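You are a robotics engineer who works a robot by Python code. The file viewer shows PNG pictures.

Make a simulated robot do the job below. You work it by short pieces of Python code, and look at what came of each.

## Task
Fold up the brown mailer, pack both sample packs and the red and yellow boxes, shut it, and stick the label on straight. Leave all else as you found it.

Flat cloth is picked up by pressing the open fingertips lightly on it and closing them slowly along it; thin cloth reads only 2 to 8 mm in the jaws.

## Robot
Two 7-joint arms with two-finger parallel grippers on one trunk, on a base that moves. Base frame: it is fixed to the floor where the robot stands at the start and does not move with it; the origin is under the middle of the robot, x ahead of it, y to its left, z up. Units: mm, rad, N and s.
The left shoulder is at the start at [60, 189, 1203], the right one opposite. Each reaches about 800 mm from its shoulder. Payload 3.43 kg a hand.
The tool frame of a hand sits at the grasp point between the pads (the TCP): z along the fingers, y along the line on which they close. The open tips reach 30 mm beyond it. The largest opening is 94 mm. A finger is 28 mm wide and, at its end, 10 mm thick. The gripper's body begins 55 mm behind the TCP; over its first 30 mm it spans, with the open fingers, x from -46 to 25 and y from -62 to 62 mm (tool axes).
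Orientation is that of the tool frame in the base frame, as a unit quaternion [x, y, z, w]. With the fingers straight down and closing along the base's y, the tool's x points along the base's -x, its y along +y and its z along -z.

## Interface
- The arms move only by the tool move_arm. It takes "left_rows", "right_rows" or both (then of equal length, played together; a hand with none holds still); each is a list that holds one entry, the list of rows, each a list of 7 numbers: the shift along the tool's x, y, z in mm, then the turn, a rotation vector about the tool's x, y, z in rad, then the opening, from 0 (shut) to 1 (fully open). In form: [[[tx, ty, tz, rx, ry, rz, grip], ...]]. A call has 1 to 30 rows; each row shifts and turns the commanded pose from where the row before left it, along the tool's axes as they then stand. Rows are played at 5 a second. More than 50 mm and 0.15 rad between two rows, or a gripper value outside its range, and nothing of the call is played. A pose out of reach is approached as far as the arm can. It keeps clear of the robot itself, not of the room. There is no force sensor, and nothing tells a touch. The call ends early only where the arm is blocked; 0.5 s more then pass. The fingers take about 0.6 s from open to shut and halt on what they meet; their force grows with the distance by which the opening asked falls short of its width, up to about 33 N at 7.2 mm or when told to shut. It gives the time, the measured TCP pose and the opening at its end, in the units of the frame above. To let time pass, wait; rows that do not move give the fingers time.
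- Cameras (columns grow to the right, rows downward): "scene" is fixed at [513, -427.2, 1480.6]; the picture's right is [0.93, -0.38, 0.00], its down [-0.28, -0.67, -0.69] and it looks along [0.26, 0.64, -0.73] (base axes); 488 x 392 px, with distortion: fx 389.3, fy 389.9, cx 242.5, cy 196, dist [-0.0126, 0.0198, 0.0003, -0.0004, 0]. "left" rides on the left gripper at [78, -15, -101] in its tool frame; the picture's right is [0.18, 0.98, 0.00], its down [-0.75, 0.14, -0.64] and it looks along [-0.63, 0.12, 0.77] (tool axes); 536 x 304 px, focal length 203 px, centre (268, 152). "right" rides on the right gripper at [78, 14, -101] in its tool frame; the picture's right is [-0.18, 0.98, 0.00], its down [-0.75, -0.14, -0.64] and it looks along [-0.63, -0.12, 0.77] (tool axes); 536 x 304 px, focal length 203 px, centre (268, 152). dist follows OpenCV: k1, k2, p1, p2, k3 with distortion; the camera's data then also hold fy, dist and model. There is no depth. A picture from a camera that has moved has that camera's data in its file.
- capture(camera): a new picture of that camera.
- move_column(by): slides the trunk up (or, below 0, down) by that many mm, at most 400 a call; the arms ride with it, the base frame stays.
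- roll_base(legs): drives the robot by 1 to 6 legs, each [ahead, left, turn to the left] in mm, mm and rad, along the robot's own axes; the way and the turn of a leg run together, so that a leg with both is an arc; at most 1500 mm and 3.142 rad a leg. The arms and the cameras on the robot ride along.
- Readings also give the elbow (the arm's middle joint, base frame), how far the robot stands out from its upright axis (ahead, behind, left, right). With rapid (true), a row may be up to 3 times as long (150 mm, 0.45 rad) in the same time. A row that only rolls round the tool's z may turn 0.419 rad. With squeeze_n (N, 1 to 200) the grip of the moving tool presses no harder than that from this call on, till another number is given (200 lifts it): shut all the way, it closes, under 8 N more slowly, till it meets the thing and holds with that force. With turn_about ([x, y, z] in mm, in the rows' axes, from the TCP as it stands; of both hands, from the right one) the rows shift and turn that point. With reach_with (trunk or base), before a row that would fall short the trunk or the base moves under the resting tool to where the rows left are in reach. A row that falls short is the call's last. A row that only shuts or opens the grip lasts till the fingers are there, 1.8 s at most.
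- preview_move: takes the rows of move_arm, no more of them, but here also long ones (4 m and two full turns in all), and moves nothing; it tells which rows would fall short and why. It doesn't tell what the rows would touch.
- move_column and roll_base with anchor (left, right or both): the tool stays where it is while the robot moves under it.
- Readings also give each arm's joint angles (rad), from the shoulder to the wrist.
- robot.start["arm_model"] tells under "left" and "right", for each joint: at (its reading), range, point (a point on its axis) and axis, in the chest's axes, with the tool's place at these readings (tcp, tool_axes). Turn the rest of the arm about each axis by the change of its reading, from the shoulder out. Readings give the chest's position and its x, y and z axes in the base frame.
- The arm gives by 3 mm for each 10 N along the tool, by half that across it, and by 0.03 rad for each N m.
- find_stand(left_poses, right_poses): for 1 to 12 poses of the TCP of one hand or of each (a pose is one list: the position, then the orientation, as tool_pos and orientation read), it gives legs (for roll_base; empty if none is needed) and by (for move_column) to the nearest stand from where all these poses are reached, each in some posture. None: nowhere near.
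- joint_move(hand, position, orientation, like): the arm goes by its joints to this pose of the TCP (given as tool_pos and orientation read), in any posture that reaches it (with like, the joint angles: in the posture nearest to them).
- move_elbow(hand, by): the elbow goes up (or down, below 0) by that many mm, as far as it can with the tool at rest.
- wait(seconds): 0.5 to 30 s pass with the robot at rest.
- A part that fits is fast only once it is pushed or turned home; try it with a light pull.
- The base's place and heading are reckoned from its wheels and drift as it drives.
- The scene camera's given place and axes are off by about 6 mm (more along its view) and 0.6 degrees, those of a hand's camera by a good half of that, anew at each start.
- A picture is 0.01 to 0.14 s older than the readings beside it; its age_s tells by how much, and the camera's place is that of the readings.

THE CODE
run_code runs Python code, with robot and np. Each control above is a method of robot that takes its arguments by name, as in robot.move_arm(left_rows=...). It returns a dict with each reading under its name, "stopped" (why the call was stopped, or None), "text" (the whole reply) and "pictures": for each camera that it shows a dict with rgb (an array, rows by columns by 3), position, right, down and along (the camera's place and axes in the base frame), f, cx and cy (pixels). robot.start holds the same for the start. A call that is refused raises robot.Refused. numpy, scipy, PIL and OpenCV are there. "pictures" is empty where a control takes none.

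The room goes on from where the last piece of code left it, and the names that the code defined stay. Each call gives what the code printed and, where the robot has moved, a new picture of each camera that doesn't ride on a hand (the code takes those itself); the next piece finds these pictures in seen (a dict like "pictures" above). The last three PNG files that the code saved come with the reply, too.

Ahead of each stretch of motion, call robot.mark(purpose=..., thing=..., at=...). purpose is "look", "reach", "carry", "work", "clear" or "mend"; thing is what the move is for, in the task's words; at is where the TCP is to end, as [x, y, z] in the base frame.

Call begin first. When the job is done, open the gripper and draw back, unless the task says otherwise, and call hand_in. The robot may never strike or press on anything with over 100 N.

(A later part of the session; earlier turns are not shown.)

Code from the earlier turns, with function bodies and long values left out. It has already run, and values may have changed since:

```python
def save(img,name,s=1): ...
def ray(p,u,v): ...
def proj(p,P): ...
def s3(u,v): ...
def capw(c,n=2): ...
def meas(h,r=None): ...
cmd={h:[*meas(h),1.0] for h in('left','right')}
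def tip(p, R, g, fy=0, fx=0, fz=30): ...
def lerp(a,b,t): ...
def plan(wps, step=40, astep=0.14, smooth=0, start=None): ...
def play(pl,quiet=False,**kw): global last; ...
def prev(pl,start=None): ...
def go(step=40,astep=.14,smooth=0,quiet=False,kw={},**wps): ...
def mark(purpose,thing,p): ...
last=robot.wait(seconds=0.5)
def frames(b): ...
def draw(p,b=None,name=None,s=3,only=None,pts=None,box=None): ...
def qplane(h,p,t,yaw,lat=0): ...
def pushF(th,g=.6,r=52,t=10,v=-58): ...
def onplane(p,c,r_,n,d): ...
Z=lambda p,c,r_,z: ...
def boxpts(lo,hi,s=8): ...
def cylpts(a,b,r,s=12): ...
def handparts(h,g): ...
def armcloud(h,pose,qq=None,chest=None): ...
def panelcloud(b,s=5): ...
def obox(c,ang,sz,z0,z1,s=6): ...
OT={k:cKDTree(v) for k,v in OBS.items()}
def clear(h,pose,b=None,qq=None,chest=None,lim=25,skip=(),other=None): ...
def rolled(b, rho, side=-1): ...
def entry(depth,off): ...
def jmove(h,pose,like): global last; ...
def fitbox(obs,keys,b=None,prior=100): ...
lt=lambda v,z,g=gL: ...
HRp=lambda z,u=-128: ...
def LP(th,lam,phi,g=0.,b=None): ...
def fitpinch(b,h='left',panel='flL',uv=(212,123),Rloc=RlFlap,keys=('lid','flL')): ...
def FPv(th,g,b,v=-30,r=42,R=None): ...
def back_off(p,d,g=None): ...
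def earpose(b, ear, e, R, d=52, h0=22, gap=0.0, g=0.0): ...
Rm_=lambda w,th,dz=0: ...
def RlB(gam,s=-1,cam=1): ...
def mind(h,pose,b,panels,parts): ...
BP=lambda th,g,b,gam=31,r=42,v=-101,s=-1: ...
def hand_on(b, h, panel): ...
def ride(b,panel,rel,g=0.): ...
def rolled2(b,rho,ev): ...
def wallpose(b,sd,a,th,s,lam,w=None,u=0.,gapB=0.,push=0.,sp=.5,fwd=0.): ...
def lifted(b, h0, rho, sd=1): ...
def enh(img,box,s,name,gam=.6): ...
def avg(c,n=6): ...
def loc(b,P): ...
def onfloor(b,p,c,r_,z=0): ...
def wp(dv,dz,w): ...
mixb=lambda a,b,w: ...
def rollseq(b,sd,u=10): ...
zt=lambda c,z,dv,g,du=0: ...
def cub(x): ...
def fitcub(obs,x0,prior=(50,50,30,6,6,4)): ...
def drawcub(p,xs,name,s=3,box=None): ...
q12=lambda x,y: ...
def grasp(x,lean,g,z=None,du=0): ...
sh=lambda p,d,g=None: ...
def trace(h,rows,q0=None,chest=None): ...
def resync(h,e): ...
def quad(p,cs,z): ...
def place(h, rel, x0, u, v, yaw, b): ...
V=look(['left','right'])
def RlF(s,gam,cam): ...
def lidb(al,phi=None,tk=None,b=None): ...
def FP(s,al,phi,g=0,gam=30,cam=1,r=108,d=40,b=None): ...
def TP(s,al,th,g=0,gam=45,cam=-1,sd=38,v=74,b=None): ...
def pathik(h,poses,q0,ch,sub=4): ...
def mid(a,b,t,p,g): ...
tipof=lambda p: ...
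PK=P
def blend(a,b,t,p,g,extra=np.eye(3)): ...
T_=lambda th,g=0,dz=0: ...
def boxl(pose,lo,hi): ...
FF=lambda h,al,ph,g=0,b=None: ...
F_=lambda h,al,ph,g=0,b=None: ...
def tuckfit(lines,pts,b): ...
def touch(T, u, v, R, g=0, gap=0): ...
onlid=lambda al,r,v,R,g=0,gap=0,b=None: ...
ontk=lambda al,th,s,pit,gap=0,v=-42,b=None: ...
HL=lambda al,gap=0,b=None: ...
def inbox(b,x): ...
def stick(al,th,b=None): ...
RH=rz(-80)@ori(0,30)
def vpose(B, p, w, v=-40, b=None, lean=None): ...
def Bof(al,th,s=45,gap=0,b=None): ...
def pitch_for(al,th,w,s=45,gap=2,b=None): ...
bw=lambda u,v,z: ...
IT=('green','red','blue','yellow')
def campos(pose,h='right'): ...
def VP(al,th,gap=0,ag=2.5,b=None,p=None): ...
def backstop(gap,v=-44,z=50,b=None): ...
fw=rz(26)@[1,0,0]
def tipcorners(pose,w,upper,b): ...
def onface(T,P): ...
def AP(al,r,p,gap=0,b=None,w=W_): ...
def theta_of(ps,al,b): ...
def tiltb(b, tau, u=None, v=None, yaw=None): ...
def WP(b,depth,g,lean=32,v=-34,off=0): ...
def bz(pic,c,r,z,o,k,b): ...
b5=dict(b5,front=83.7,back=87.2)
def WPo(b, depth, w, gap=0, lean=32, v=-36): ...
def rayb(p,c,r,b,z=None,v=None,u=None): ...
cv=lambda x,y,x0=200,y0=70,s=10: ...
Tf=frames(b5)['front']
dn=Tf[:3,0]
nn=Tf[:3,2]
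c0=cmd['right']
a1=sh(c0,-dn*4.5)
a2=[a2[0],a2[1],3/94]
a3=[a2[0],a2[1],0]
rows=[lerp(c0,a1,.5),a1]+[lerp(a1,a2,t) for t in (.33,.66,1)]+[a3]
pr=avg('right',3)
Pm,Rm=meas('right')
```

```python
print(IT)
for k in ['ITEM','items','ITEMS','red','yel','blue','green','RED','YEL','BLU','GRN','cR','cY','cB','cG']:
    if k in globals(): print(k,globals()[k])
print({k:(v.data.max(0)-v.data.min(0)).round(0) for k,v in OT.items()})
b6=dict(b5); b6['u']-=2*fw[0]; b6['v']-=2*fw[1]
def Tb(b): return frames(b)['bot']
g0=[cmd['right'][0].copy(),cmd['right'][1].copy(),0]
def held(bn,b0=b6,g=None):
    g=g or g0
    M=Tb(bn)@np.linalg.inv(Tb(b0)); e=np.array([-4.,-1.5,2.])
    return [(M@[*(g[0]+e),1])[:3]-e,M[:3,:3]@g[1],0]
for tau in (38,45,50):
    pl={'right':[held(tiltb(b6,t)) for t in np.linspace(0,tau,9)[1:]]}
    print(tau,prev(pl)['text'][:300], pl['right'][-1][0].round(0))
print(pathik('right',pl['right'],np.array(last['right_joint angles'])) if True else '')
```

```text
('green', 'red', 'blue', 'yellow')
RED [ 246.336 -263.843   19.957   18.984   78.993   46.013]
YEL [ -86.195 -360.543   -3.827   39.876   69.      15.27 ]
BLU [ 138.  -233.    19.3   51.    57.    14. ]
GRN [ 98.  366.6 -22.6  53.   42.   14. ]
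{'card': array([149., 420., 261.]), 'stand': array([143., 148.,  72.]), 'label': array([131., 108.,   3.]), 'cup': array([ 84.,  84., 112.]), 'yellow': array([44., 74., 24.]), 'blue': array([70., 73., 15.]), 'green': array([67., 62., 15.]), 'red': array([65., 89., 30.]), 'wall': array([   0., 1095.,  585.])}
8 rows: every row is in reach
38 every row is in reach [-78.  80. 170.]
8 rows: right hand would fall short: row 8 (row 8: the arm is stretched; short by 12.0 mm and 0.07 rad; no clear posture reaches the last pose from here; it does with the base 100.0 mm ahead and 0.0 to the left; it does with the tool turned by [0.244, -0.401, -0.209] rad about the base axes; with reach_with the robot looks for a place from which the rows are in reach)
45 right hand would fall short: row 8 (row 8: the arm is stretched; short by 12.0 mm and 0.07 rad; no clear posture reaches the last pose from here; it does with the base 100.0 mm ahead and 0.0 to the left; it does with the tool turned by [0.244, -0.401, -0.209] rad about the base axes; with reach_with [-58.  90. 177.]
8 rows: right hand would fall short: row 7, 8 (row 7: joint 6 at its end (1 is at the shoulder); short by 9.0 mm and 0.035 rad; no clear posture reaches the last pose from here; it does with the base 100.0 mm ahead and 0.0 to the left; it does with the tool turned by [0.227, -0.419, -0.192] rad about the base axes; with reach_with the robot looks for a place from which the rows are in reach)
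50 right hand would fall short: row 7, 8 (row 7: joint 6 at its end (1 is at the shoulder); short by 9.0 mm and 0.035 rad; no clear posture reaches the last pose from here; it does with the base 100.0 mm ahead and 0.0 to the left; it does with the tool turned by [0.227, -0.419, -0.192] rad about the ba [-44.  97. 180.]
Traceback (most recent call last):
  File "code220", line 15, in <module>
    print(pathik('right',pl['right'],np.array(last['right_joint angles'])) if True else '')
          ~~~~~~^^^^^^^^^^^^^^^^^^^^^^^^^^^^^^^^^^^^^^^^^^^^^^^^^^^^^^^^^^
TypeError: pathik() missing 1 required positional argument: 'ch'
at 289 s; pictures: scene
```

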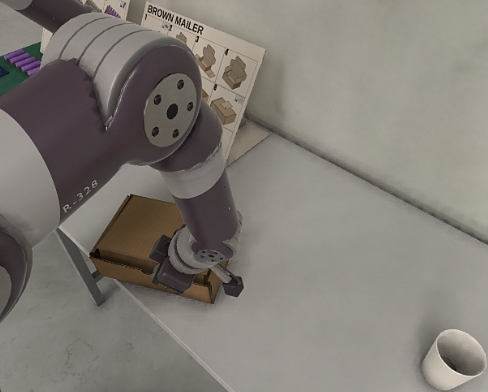

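```python
pl={'right':[held(tiltb(b6,t)) for t in (2,6,12,18,24,30,35,38)]}
r=prev(pl); assert 'every row' in r['text']
mark('mend','mailer',pl['right'][-1][0])
prA=pr
play(pl)
pr=avg('right',3); plf=capw('left')
save(pr['rgb'],'right.png',3); save(plf['rgb'],'left.png',3)
enh(pr['rgb'],(120,0,260,100),10,'c.png',.6)
```

```text
8 rows: every row is in reach
left tcp [-11.8 250.1 199.7] err [-4.2  0.3 -1.3] rot [ 0.2 -0.   0.1] w 0.0 q [ 0.18  0.84  0.22  1.33 -2.43 -0.87  1.07]
right tcp [-82.9  79.4 171.4] err [-5.1 -1.   1.9] rot [-0.3  0.1 -0.1] w 2.2 q [-0.24  1.46 -0.16  0.82 -2.71 -1.67  1.41]
at 291 s; pictures: scene, right.png, left.png, c.png
```

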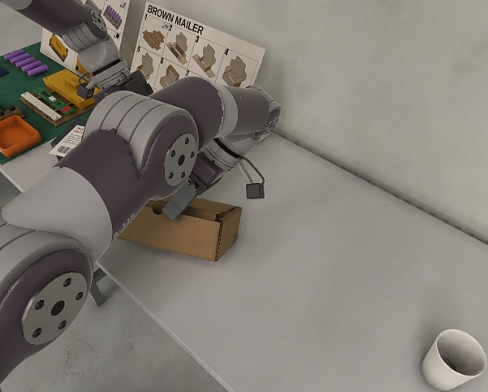

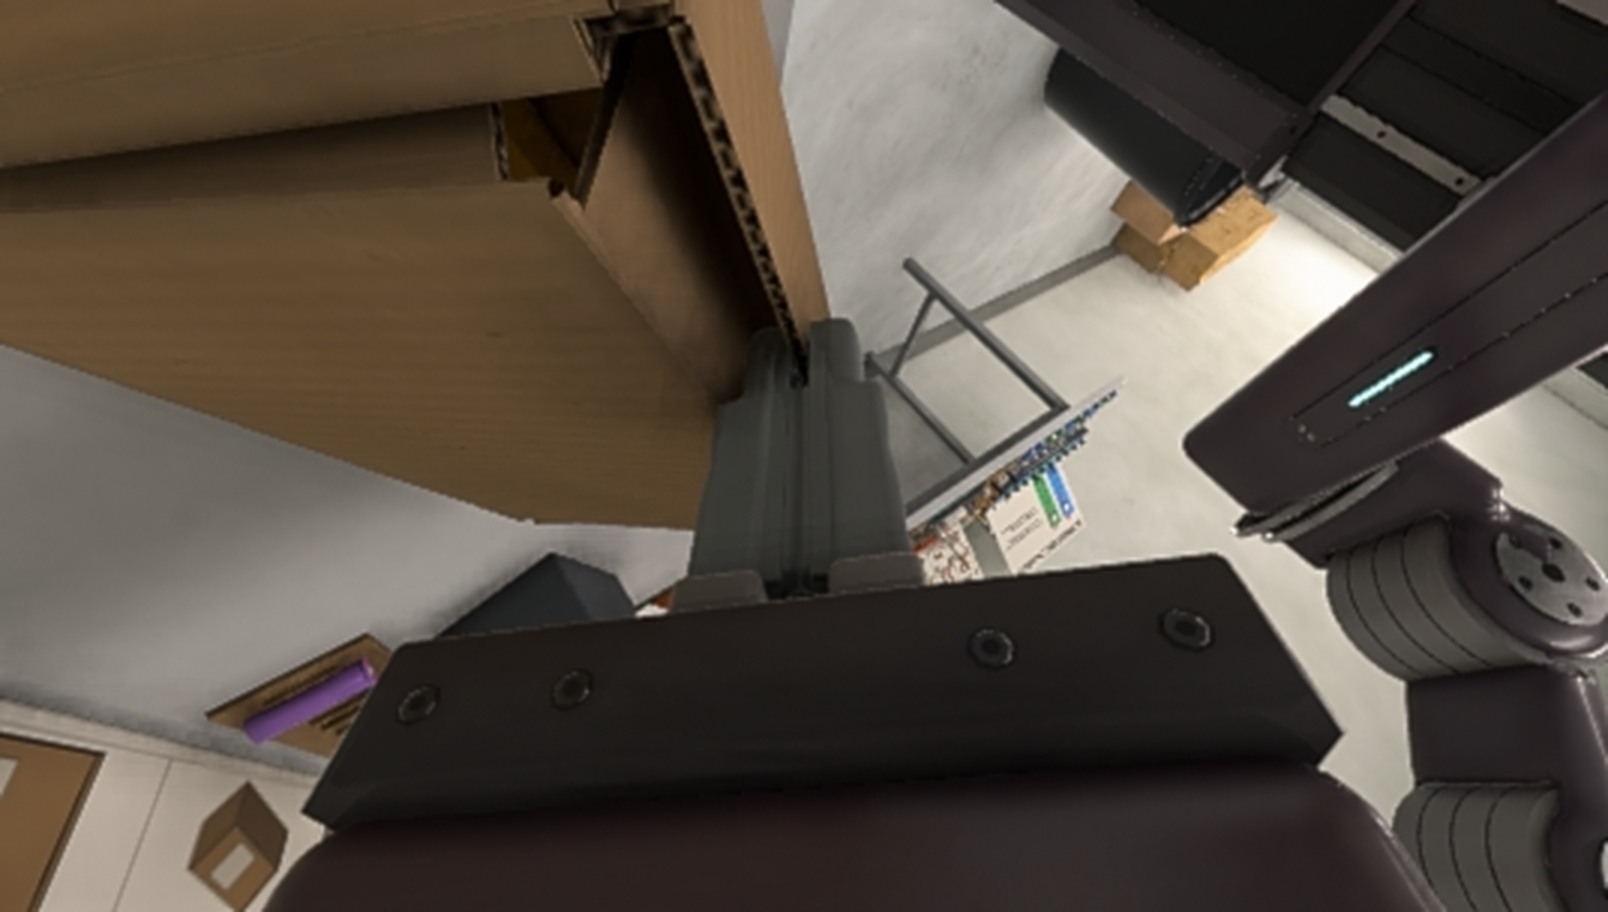

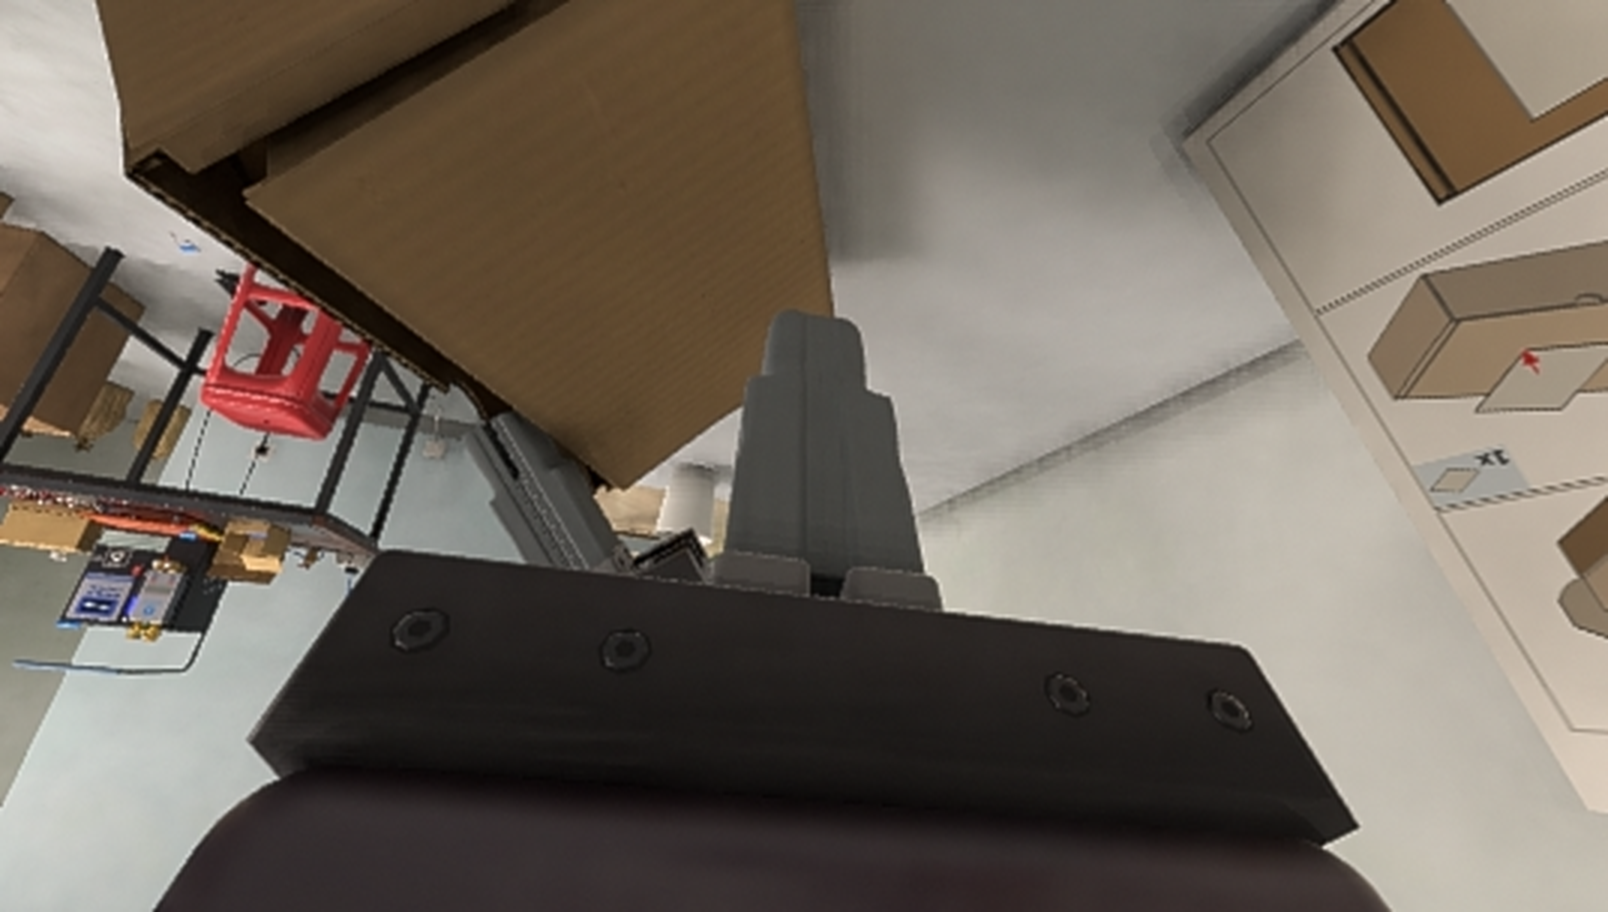

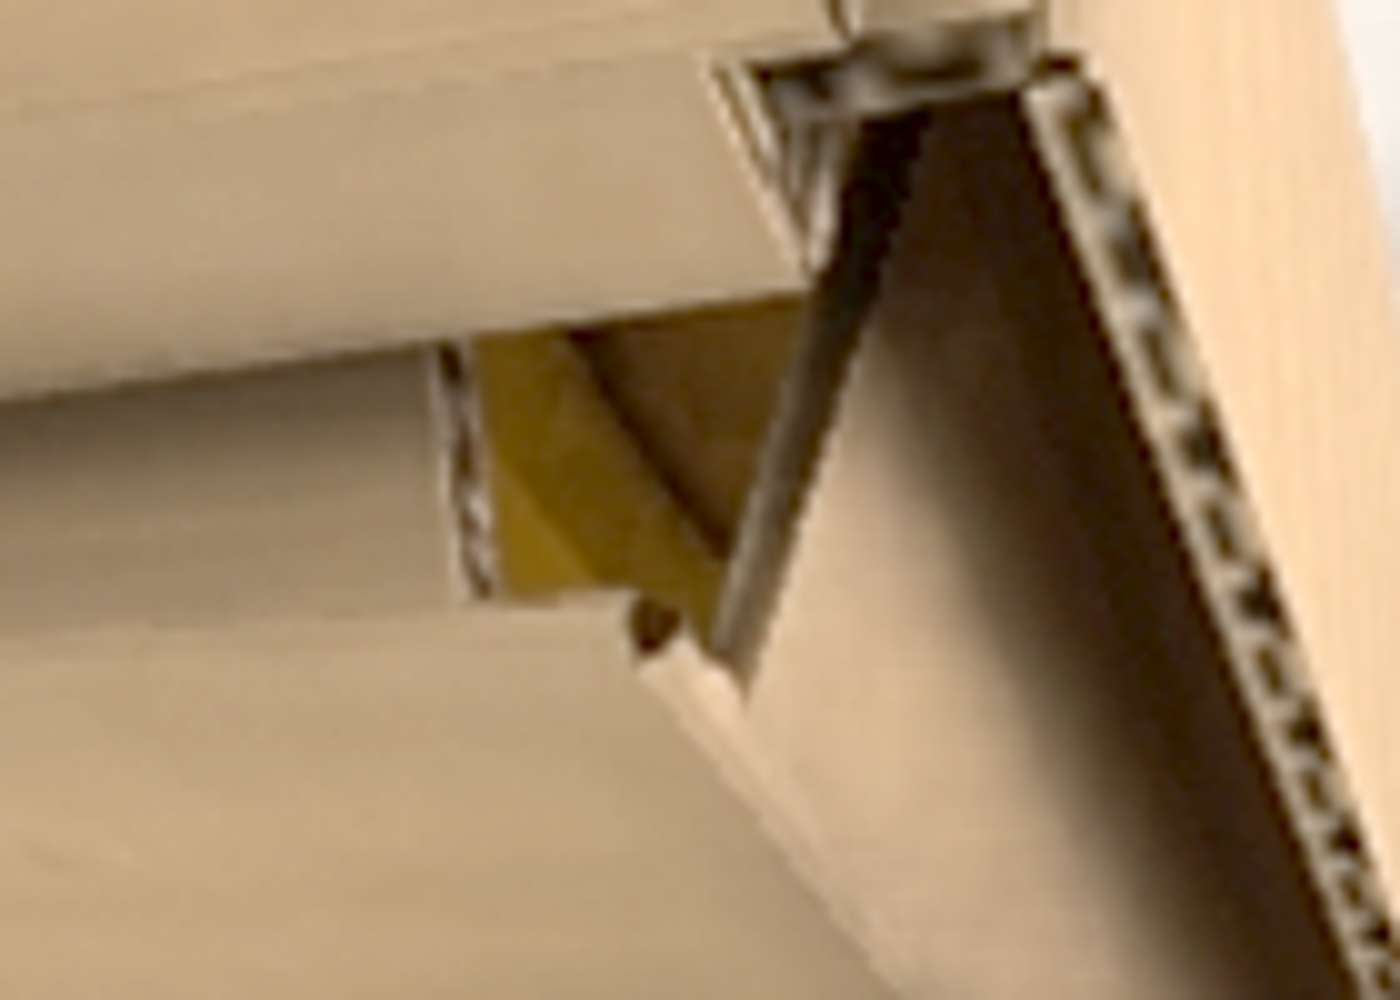

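```python
plf=avg('left',6)
enh(plf['rgb'],(30,25,130,100),14,'a.png',.4)
bt=tiltb(b6,38)
draw(plf,bt,'l2.png',only=['front','lid','tuck','flL','inL','bot'])
print(inbox(bt,plf['position']).round(0))
sc=avg('scene',4); enh(sc['rgb'],(110,170,260,275),9,'s.png',.7)
```

```text
[ -6. 200. 247.]
at 291 s; pictures: a.png, l2.png, s.png
```

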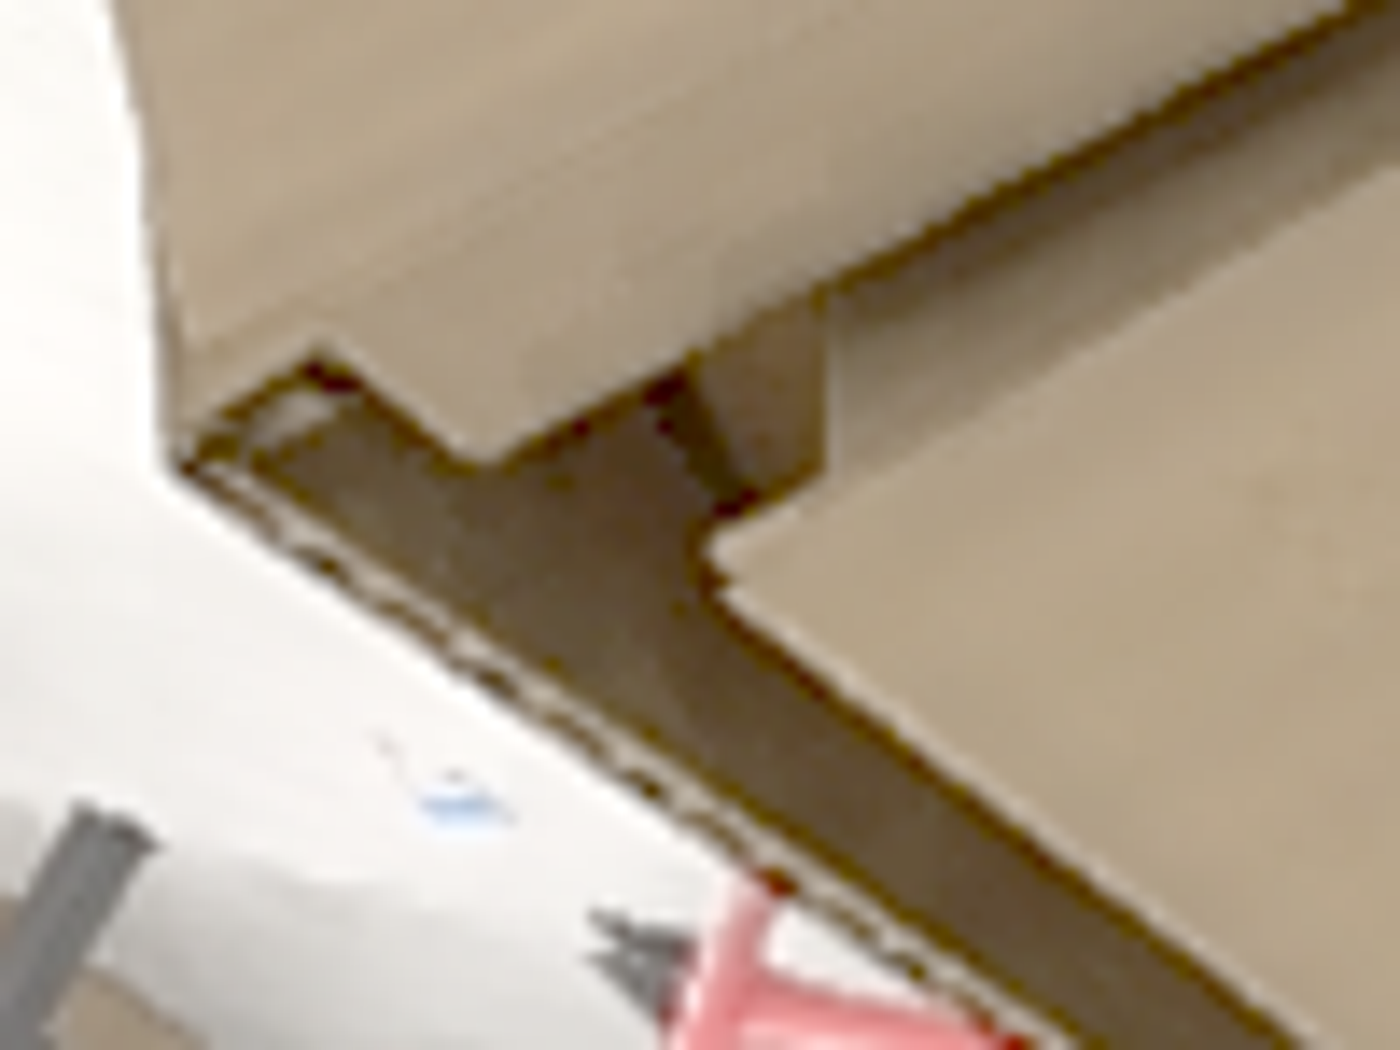

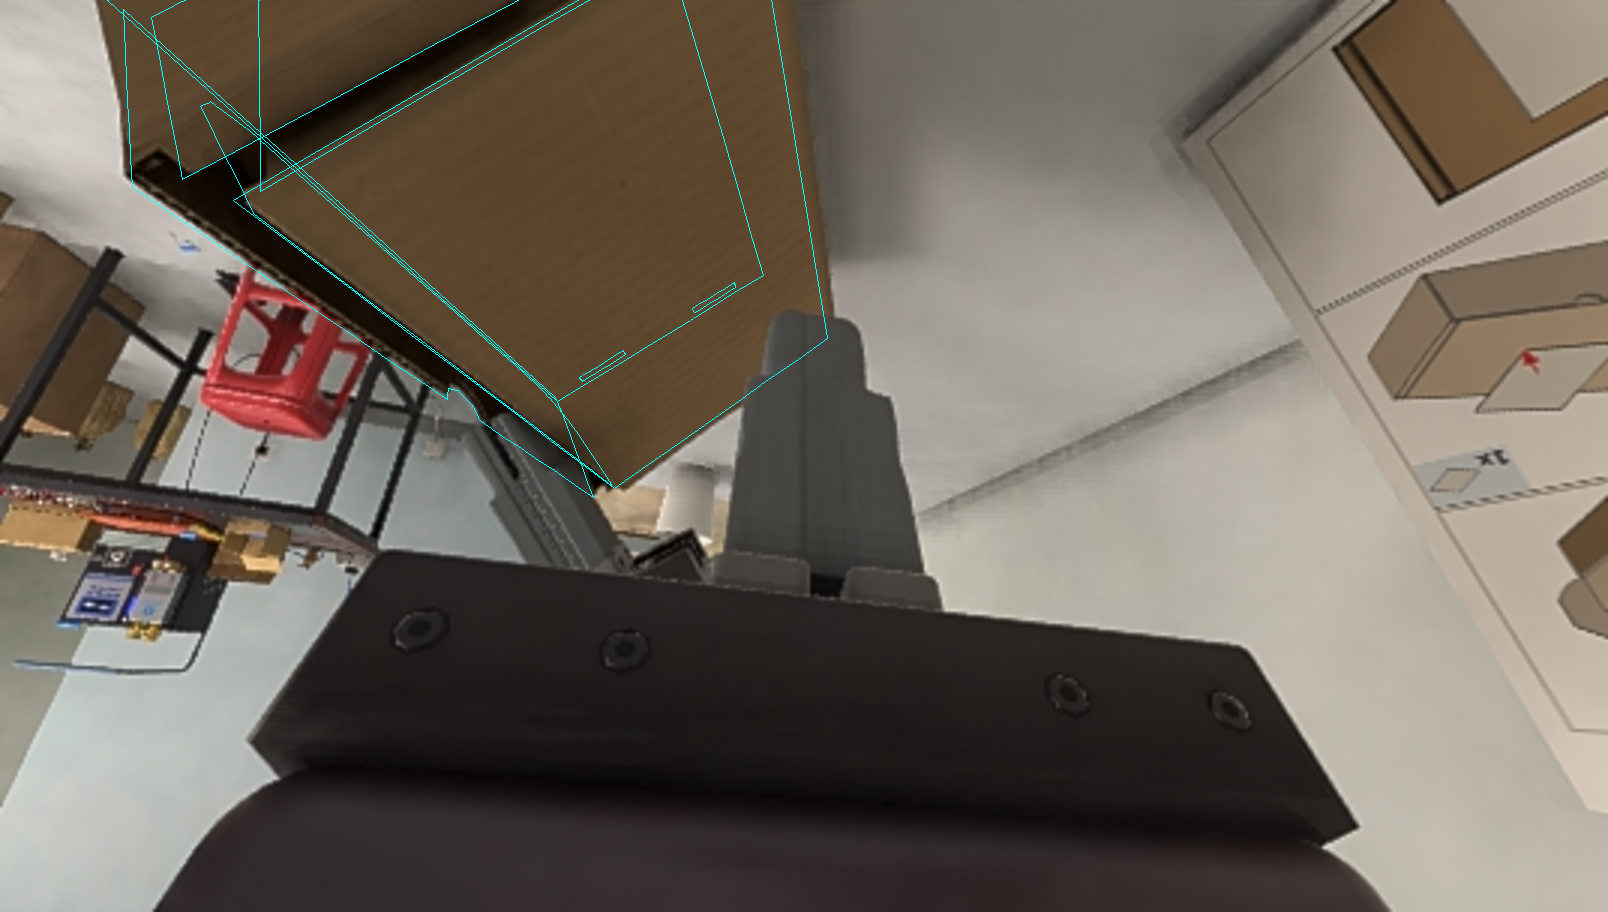

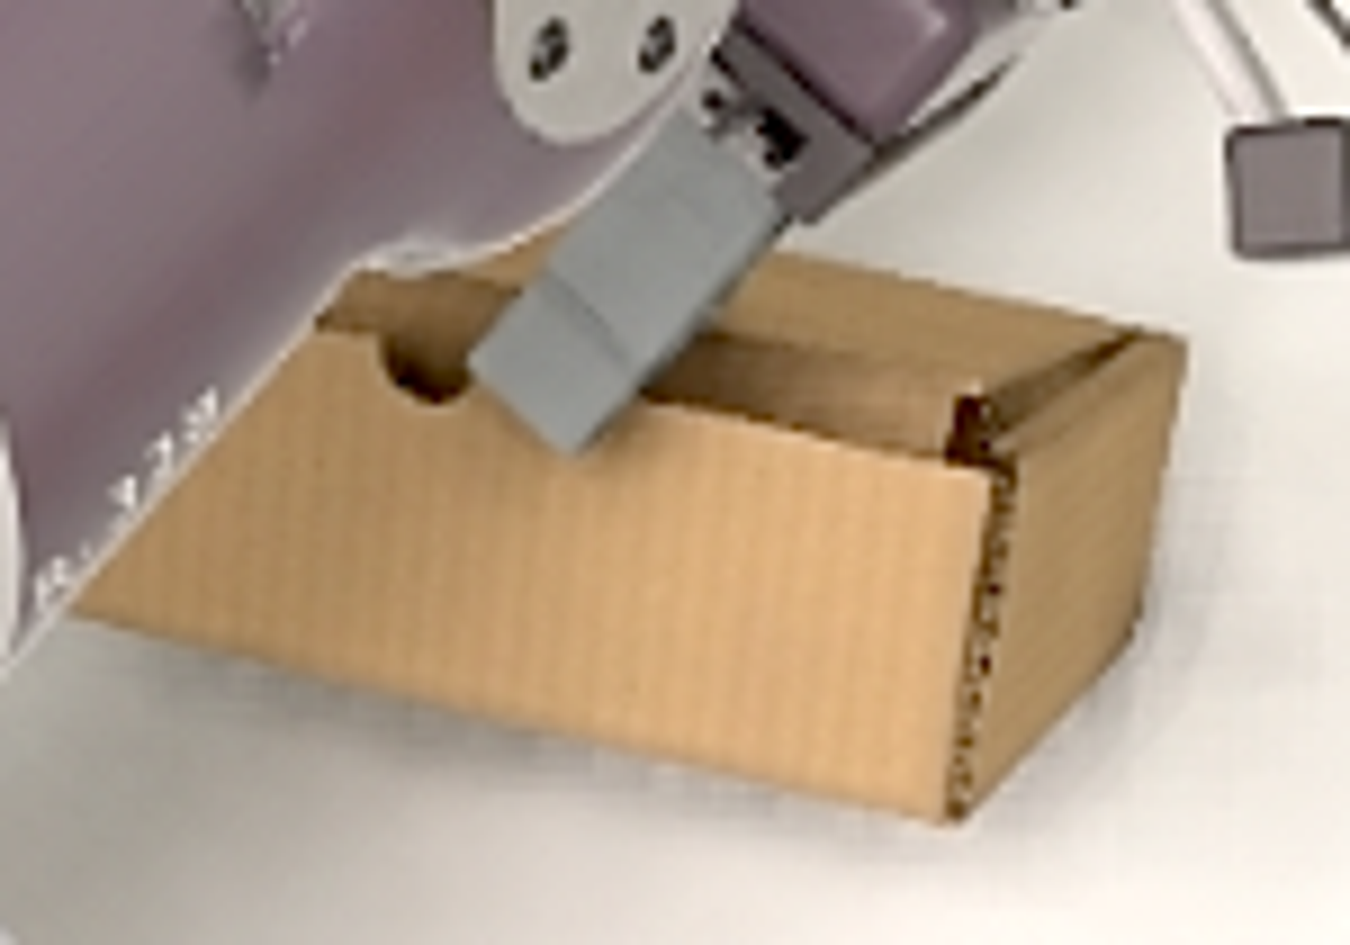

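```python
def rayb(p,c,r,b,z=None,v=None,u=None):
    o,dr=ray(p,*s3(c,r)); A=inbox(b,o); d=inbox(b,o+dr*100)-A
    t=(z-A[2])/d[2] if z is not None else ((v-A[1])/d[1] if v is not None else (u-A[0])/d[0])
    return A+t*d
for x,y in [(700,365),(815,310),(815,460),(765,485)]:
    c=cv(x,y,30,25,14)
    print([rayb(plf,*c,bt,z=z).round(0) for z in (78,72,14,0)])
print('right view')
for x,y in [(575,335),(720,550),(490,470),(600,590),(790,310)]:
    c=cv(x,y,120,0,10)
    print([rayb(pr,*c,bt,z=z).round(0) for z in (15,0)])
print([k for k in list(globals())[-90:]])
```

```text
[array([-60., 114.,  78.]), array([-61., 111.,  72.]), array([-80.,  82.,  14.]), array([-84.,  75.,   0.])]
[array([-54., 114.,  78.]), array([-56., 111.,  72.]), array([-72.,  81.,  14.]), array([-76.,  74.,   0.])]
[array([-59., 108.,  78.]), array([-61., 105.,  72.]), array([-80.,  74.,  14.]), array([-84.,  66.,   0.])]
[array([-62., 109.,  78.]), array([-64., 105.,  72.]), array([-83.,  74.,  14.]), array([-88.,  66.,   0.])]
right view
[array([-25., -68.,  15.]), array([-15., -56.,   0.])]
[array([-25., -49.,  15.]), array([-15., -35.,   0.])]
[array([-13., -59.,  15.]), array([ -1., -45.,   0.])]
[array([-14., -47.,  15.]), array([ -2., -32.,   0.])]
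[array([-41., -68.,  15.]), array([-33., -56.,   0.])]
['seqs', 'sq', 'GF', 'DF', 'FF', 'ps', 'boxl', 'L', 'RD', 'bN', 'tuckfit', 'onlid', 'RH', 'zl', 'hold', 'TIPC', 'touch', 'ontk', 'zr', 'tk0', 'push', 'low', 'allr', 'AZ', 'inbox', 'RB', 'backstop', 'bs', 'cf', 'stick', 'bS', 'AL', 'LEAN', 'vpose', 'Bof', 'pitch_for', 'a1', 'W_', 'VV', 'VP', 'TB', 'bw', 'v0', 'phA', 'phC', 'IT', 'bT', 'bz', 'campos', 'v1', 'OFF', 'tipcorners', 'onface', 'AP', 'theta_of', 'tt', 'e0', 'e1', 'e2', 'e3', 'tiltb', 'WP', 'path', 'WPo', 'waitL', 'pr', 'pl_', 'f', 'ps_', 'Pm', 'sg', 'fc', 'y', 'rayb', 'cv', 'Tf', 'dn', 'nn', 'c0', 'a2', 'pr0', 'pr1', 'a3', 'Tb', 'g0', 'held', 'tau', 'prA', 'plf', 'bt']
at 291 s; pictures: none, as the robot has not moved
```

```python
Tt=Tb(bt)
for cb in [(-64,214,206),(-64,230,230),(-70,215,215)]:
    C=(Tt@[*cb,1])[:3]
    for R_ in (RH,):
        t=C-R_@[78,-15,-131]; ps=tip(t,R_,0)
        G=(Tt@[-60,110,76,1])[:3]; d=R_.T@(G-C); d/=np.linalg.norm(d)
        print(cb,'cam',C.round(0),'tips',t.round(0),inbox(bt,t).round(0),'px',268+203*(d@[.18,.98,0])/(d@[-.63,.12,.77]),152+203*(d@[-.75,.14,-.64])/(d@[-.63,.12,.77]))
        print(clear('left',ps,bt,skip=IT,other=armcloud('right',cmd['right'])))
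bF=tiltb(b6,0,-55,100,-8)
print(tipof(onlid(3,120,55,RH,0,0,bF)).round(0), held(bF)[0].round(0))
```

```text
(-64, 214, 206) cam [-115.  346.  249.] tips [-78. 217. 174.] [-36.  82. 134.] px 192.4527957761424 62.14078800762125

(-64, 230, 230) cam [-109.  367.  268.] tips [-71. 238. 193.] [-36.  98. 158.] px 189.87127983061706 59.6156926111976

(-70, 215, 215) cam [-115.  347.  260.] tips [-77. 219. 185.] [-42.  83. 143.] px 195.3001643997834 51.84693649546611

[-87. 160.  86.] [-141.   73.   90.]
at 291 s; pictures: none, as the robot has not moved
```

```python
ps=sh(tip([-78,217,174],RH,0),-np.array([-4,1,-1.5]))
pl=plan({'left':[ps]}); assert 'every row' in prev(pl)['text']
mark('reach','mailer lid',ps[0]); play(pl)
plf=avg('left',8)
save(plf['rgb'],'left.png',3)
enh(plf['rgb'],(150,25,240,95),14,'a.png',.4)
```

```text
2 rows: every row is in reach
left tcp [-80.2 229.4 200.2] err [-3.6 -1.4 -1.3] rot [ 0.2 -0.   0.1] w 0.0 q [ 0.16  0.62  0.37  1.62 -2.29 -0.72  0.88]
right tcp [-83.1  79.4 171. ] err [-5.3 -1.   1.5] rot [-0.1  0.2  0.2] w 2.2 q [-0.24  1.46 -0.16  0.82 -2.71 -1.67  1.41]
at 293 s; pictures: scene, left.png, a.png
```

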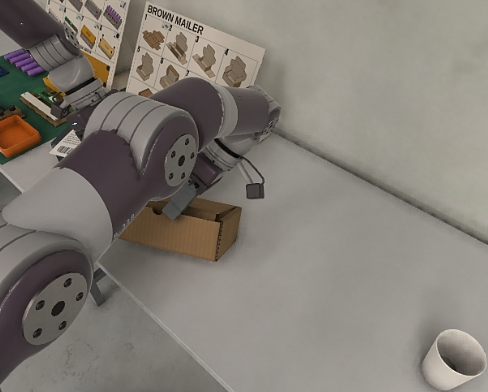

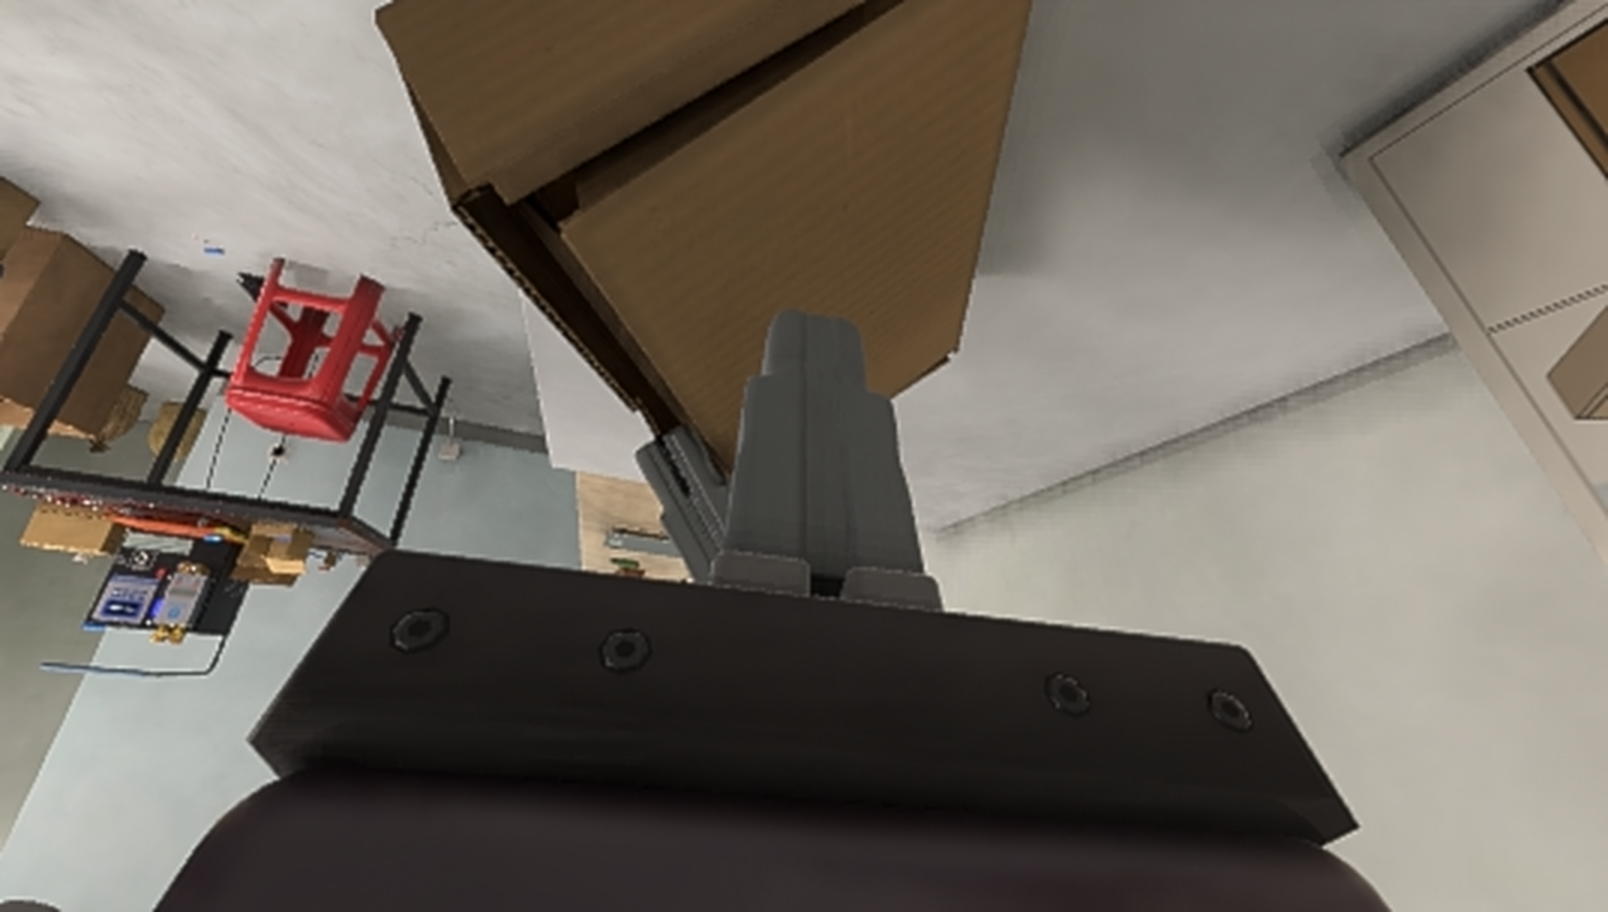

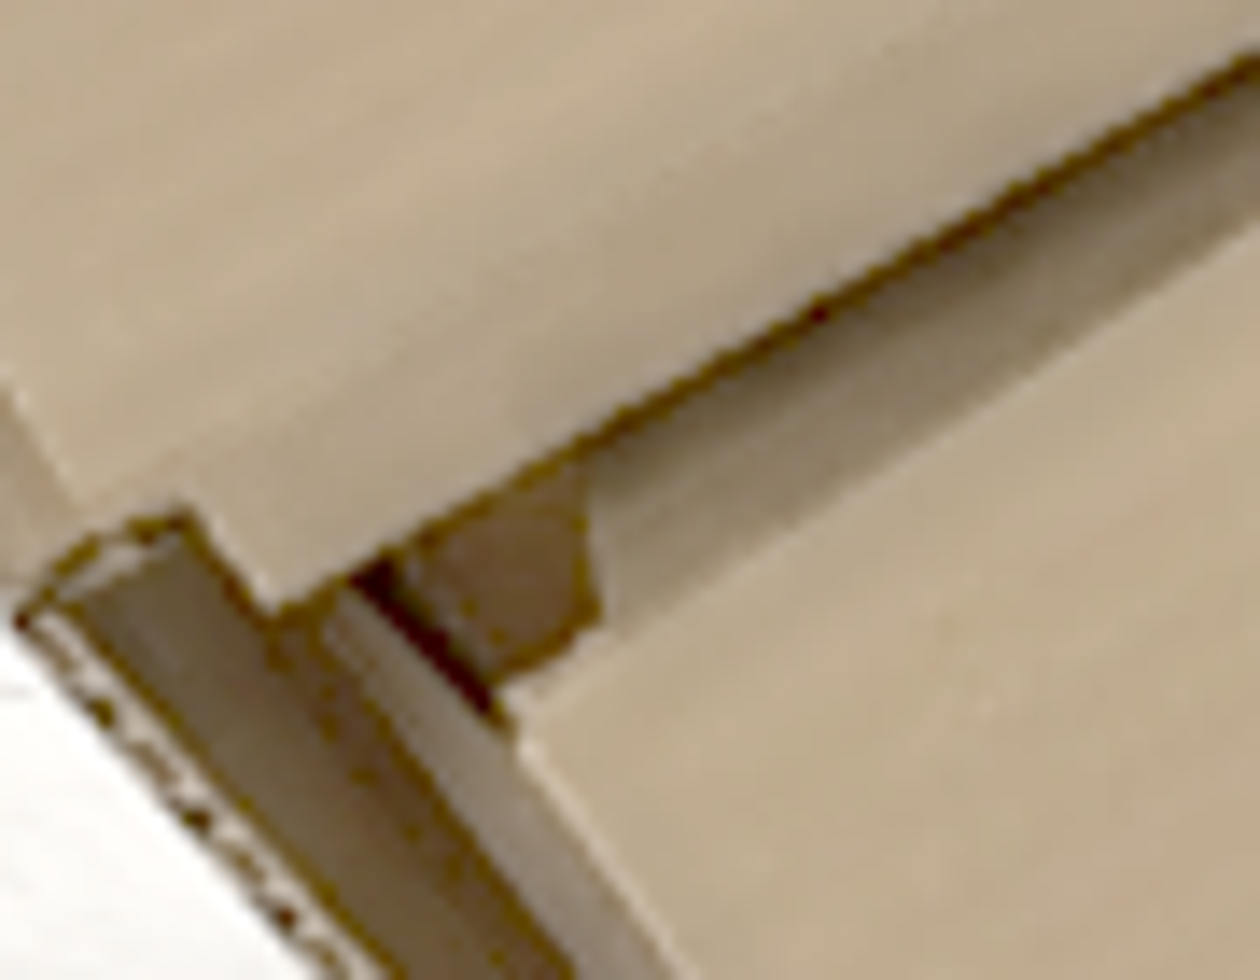

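```python
enh(plf['rgb'],(150,55,250,165),10,'a.png',.35)
print(inbox(bt,plf['position']).round(0))
for x,y in [(400,560),(580,460),(590,610),(500,675),(300,650),(520,970)]:
    c=cv(x,y,150,25,14)
    print([rayb(plf,*c,bt,z=z).round(0) for z in (72,14,0)])
for v_ in range(90,-31,-10):
    p=(Tt@[-73,v_,7,1])[:3]; c,r_=np.ravel(proj(plf,p)); px=plf['rgb'][int(round(r_)),int(round(c))]
    print(v_,round(c),round(r_),np.round(px))
```

```text
[-61. 212. 204.]
[array([-66., 110.,  72.]), array([-68.,  66.,  14.]), array([-68.,  55.,   0.])]
[array([-56., 110.,  72.]), array([-53.,  65.,  14.]), array([-53.,  55.,   0.])]
[array([-59., 102.,  72.]), array([-58.,  54.,  14.]), array([-58.,  43.,  -0.])]
[array([-65., 102.,  72.]), array([-67.,  53.,  14.]), array([-67.,  42.,   0.])]
[array([-73., 109.,  72.]), array([-77.,  63.,  14.]), array([-79.,  52.,   0.])]
[array([-74.,  84.,  72.]), array([-79.,  28.,  14.]), array([-81.,  14.,   0.])]
90 156 42 [90 68 46]
80 163 52 [83 64 43]
70 169 60 [74 57 38]
60 174 67 [17 10  3]
50 179 74 [26 18  9]
40 184 80 [40 30 19]
30 188 86 [45 34 24]
20 192 92 [43 32 22]
10 196 97 [44 33 23]
0 199 101 [43 33 23]
-10 203 106 [42 32 22]
-20 206 110 [45 34 23]
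-30 208 114 [44 34 24]
at 293 s; pictures: a.png
```

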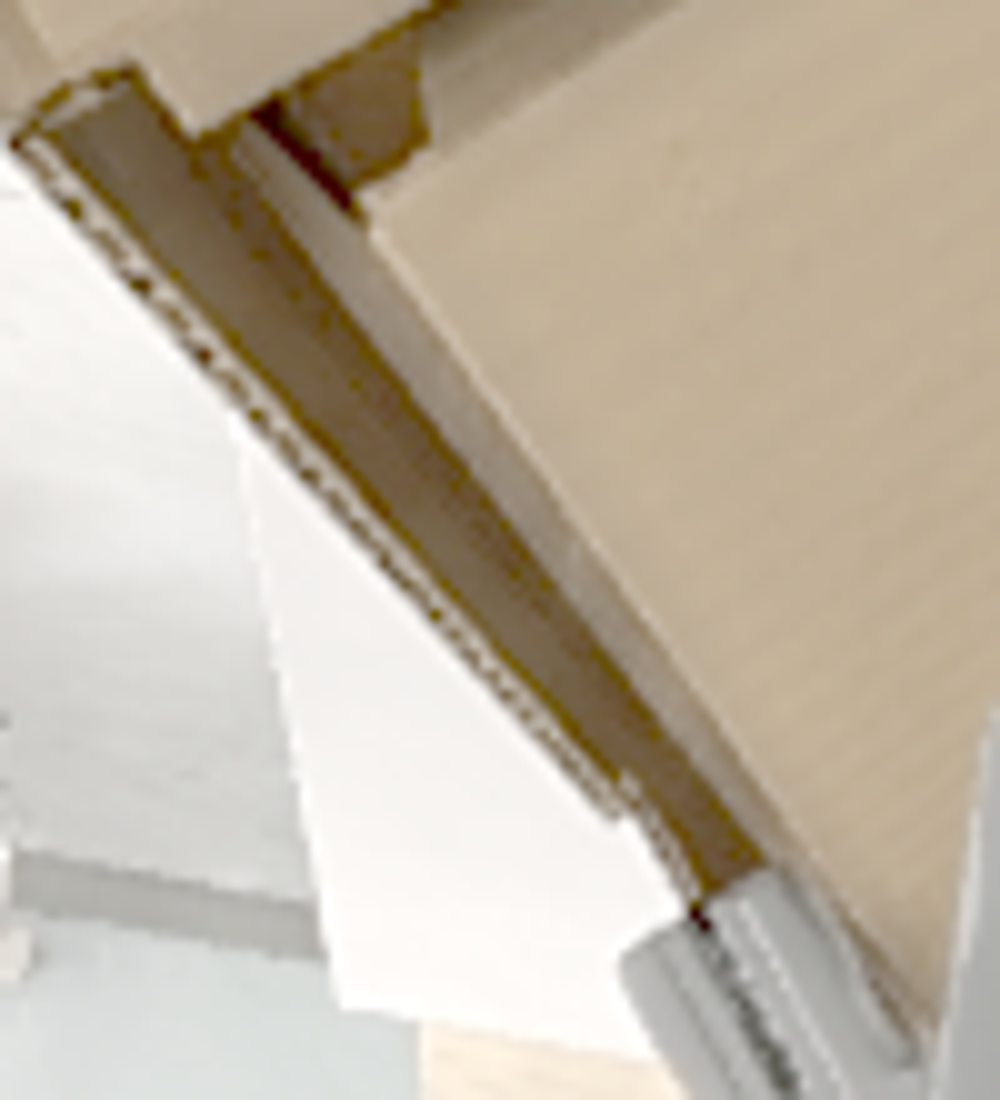

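```python
import cv2
for k,p in list(globals().items()):
    if isinstance(p,dict) and 'rgb' in p and 'position' in p:
        im=np.clip(p['rgb'],0,255).astype(np.uint8); hsv=cv2.cvtColor(im,cv2.COLOR_RGB2HSV)
        m=(hsv[...,0]>100)&(hsv[...,0]<125)&(hsv[...,1]>110)&(hsv[...,2]>25)
        rr,cc=np.nonzero(m); out=[]
        for r_,c in list(zip(rr,cc))[::max(1,len(rr)//300)]:
            try: q_=rayb(p,3*c+1,3*r_+1,b5,z=14)
            except Exception as e: continue
            if abs(q_[0])<85 and abs(q_[1])<115: out.append(q_)
        if len(out)>3: out=np.array(out); print(k,len(out),np.percentile(out,3,0).round(0),np.percentile(out,97,0).round(0),inbox(b5,p['position']).round(0))
```

```text
at 293 s; pictures: none, as the robot has not moved
```

```python
pics={}
for k,p in list(globals().items()):
    if isinstance(p,dict):
        if 'rgb' in p and 'position' in p: pics[k]=p
        else:
            for k2,p2 in p.items():
                if isinstance(p2,dict) and 'rgb' in p2 and 'position' in p2: pics[k+'.'+str(k2)]=p2
for k,p in pics.items():
    im=np.clip(p['rgb'],0,255).astype(float)
    m=(im[...,2]>im[...,0]*1.25+3)
    rr,cc=np.nonzero(m); out=[]
    for r_,c in list(zip(rr,cc))[::max(1,len(rr)//600)]:
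        try: q_=rayb(p,3*c+1,3*r_+1,b5,z=14)
        except Exception as e: continue
        if abs(q_[0])<130 and abs(q_[1])<150: out.append(q_)
    if len(out)>2: out=np.array(out); print(k,len(out),np.percentile(out,3,0).round(0),np.percentile(out,97,0).round(0),np.round(p['position']))
print(list(pics))
```

```text
Traceback (most recent call last):
  File "code228", line 6, in <module>
    for k2,p2 in p.items():
                 ~~~~~~~^^
RuntimeError: dictionary changed size during iteration
at 293 s; pictures: none, as the robot has not moved
```

```python
def allpics():
    o={}
    for k,p in list(globals().items()):
        if isinstance(p,dict) and k!='pics':
            if 'rgb' in p and 'position' in p: o[k]=p
            else:
                for k2,p2 in list(p.items()):
                    if isinstance(p2,dict) and 'rgb' in p2 and 'position' in p2: o[k+'.'+str(k2)]=p2
    return o
pics=allpics()
for k,p in pics.items():
    im=np.clip(p['rgb'],0,255).astype(float)
    m=(im[...,2]>im[...,0]*1.25+3)
    rr,cc=np.nonzero(m); out=[]
    for r_,c in list(zip(rr,cc))[::max(1,len(rr)//600)]:
        try: q_=rayb(p,3*c+1,3*r_+1,b5,z=14)
        except Exception as e: continue
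        if abs(q_[0])<130 and abs(q_[1])<150: out.append(q_)
    if len(out)>2: out=np.array(out); print(k,len(out),np.percentile(out,3,0).round(0),np.percentile(out,97,0).round(0),np.round(p['position']))
print(list(pics))
```

```text
V.left 6 [ 35. -24.  14.] [ 40. -15.  14.] [-146.  105.  108.]
PK.scene 367 [-26. -29.  14.] [30. 31. 14.] [-353. -304.  677.]
PK.right 731 [-25. -24.  14.] [36. 34. 14.] [-221.   43.  221.]
['seen.scene', 'p.seen.scene', 'p.pics.seen.scene', 'S0', 'l', 'S1', 'P.scene', 'P.left', 'P.right', 'V.left', 'V.right', 'VH.left', 'VH.right', 'Sx', 'Vl', 'Vs', 's', 'Lp', 'Sp', 'VA.right', 'Rb_', 'S0w', 'L1w', 'L0w', 'R1w', 'Sl', 'VS', 'cam', 'L_', 'S_', 'L2_', 'R2_', 'VG', 'sc', 'PK.scene', 'PK.right', 'pr', 'ps_', 'pr0', 'pr1', 'prA', 'plf', 'p2']
at 293 s; pictures: none, as the robot has not moved
```

```python
save(PK['right']['rgb'],'a.png',2); enh(V['left']['rgb'],(0,0,536,304),3,'b.png',.5); enh(V['right']['rgb'],(0,0,536,304),3,'c.png',.5)
```

```text
at 293 s; pictures: a.png, b.png, c.png
```

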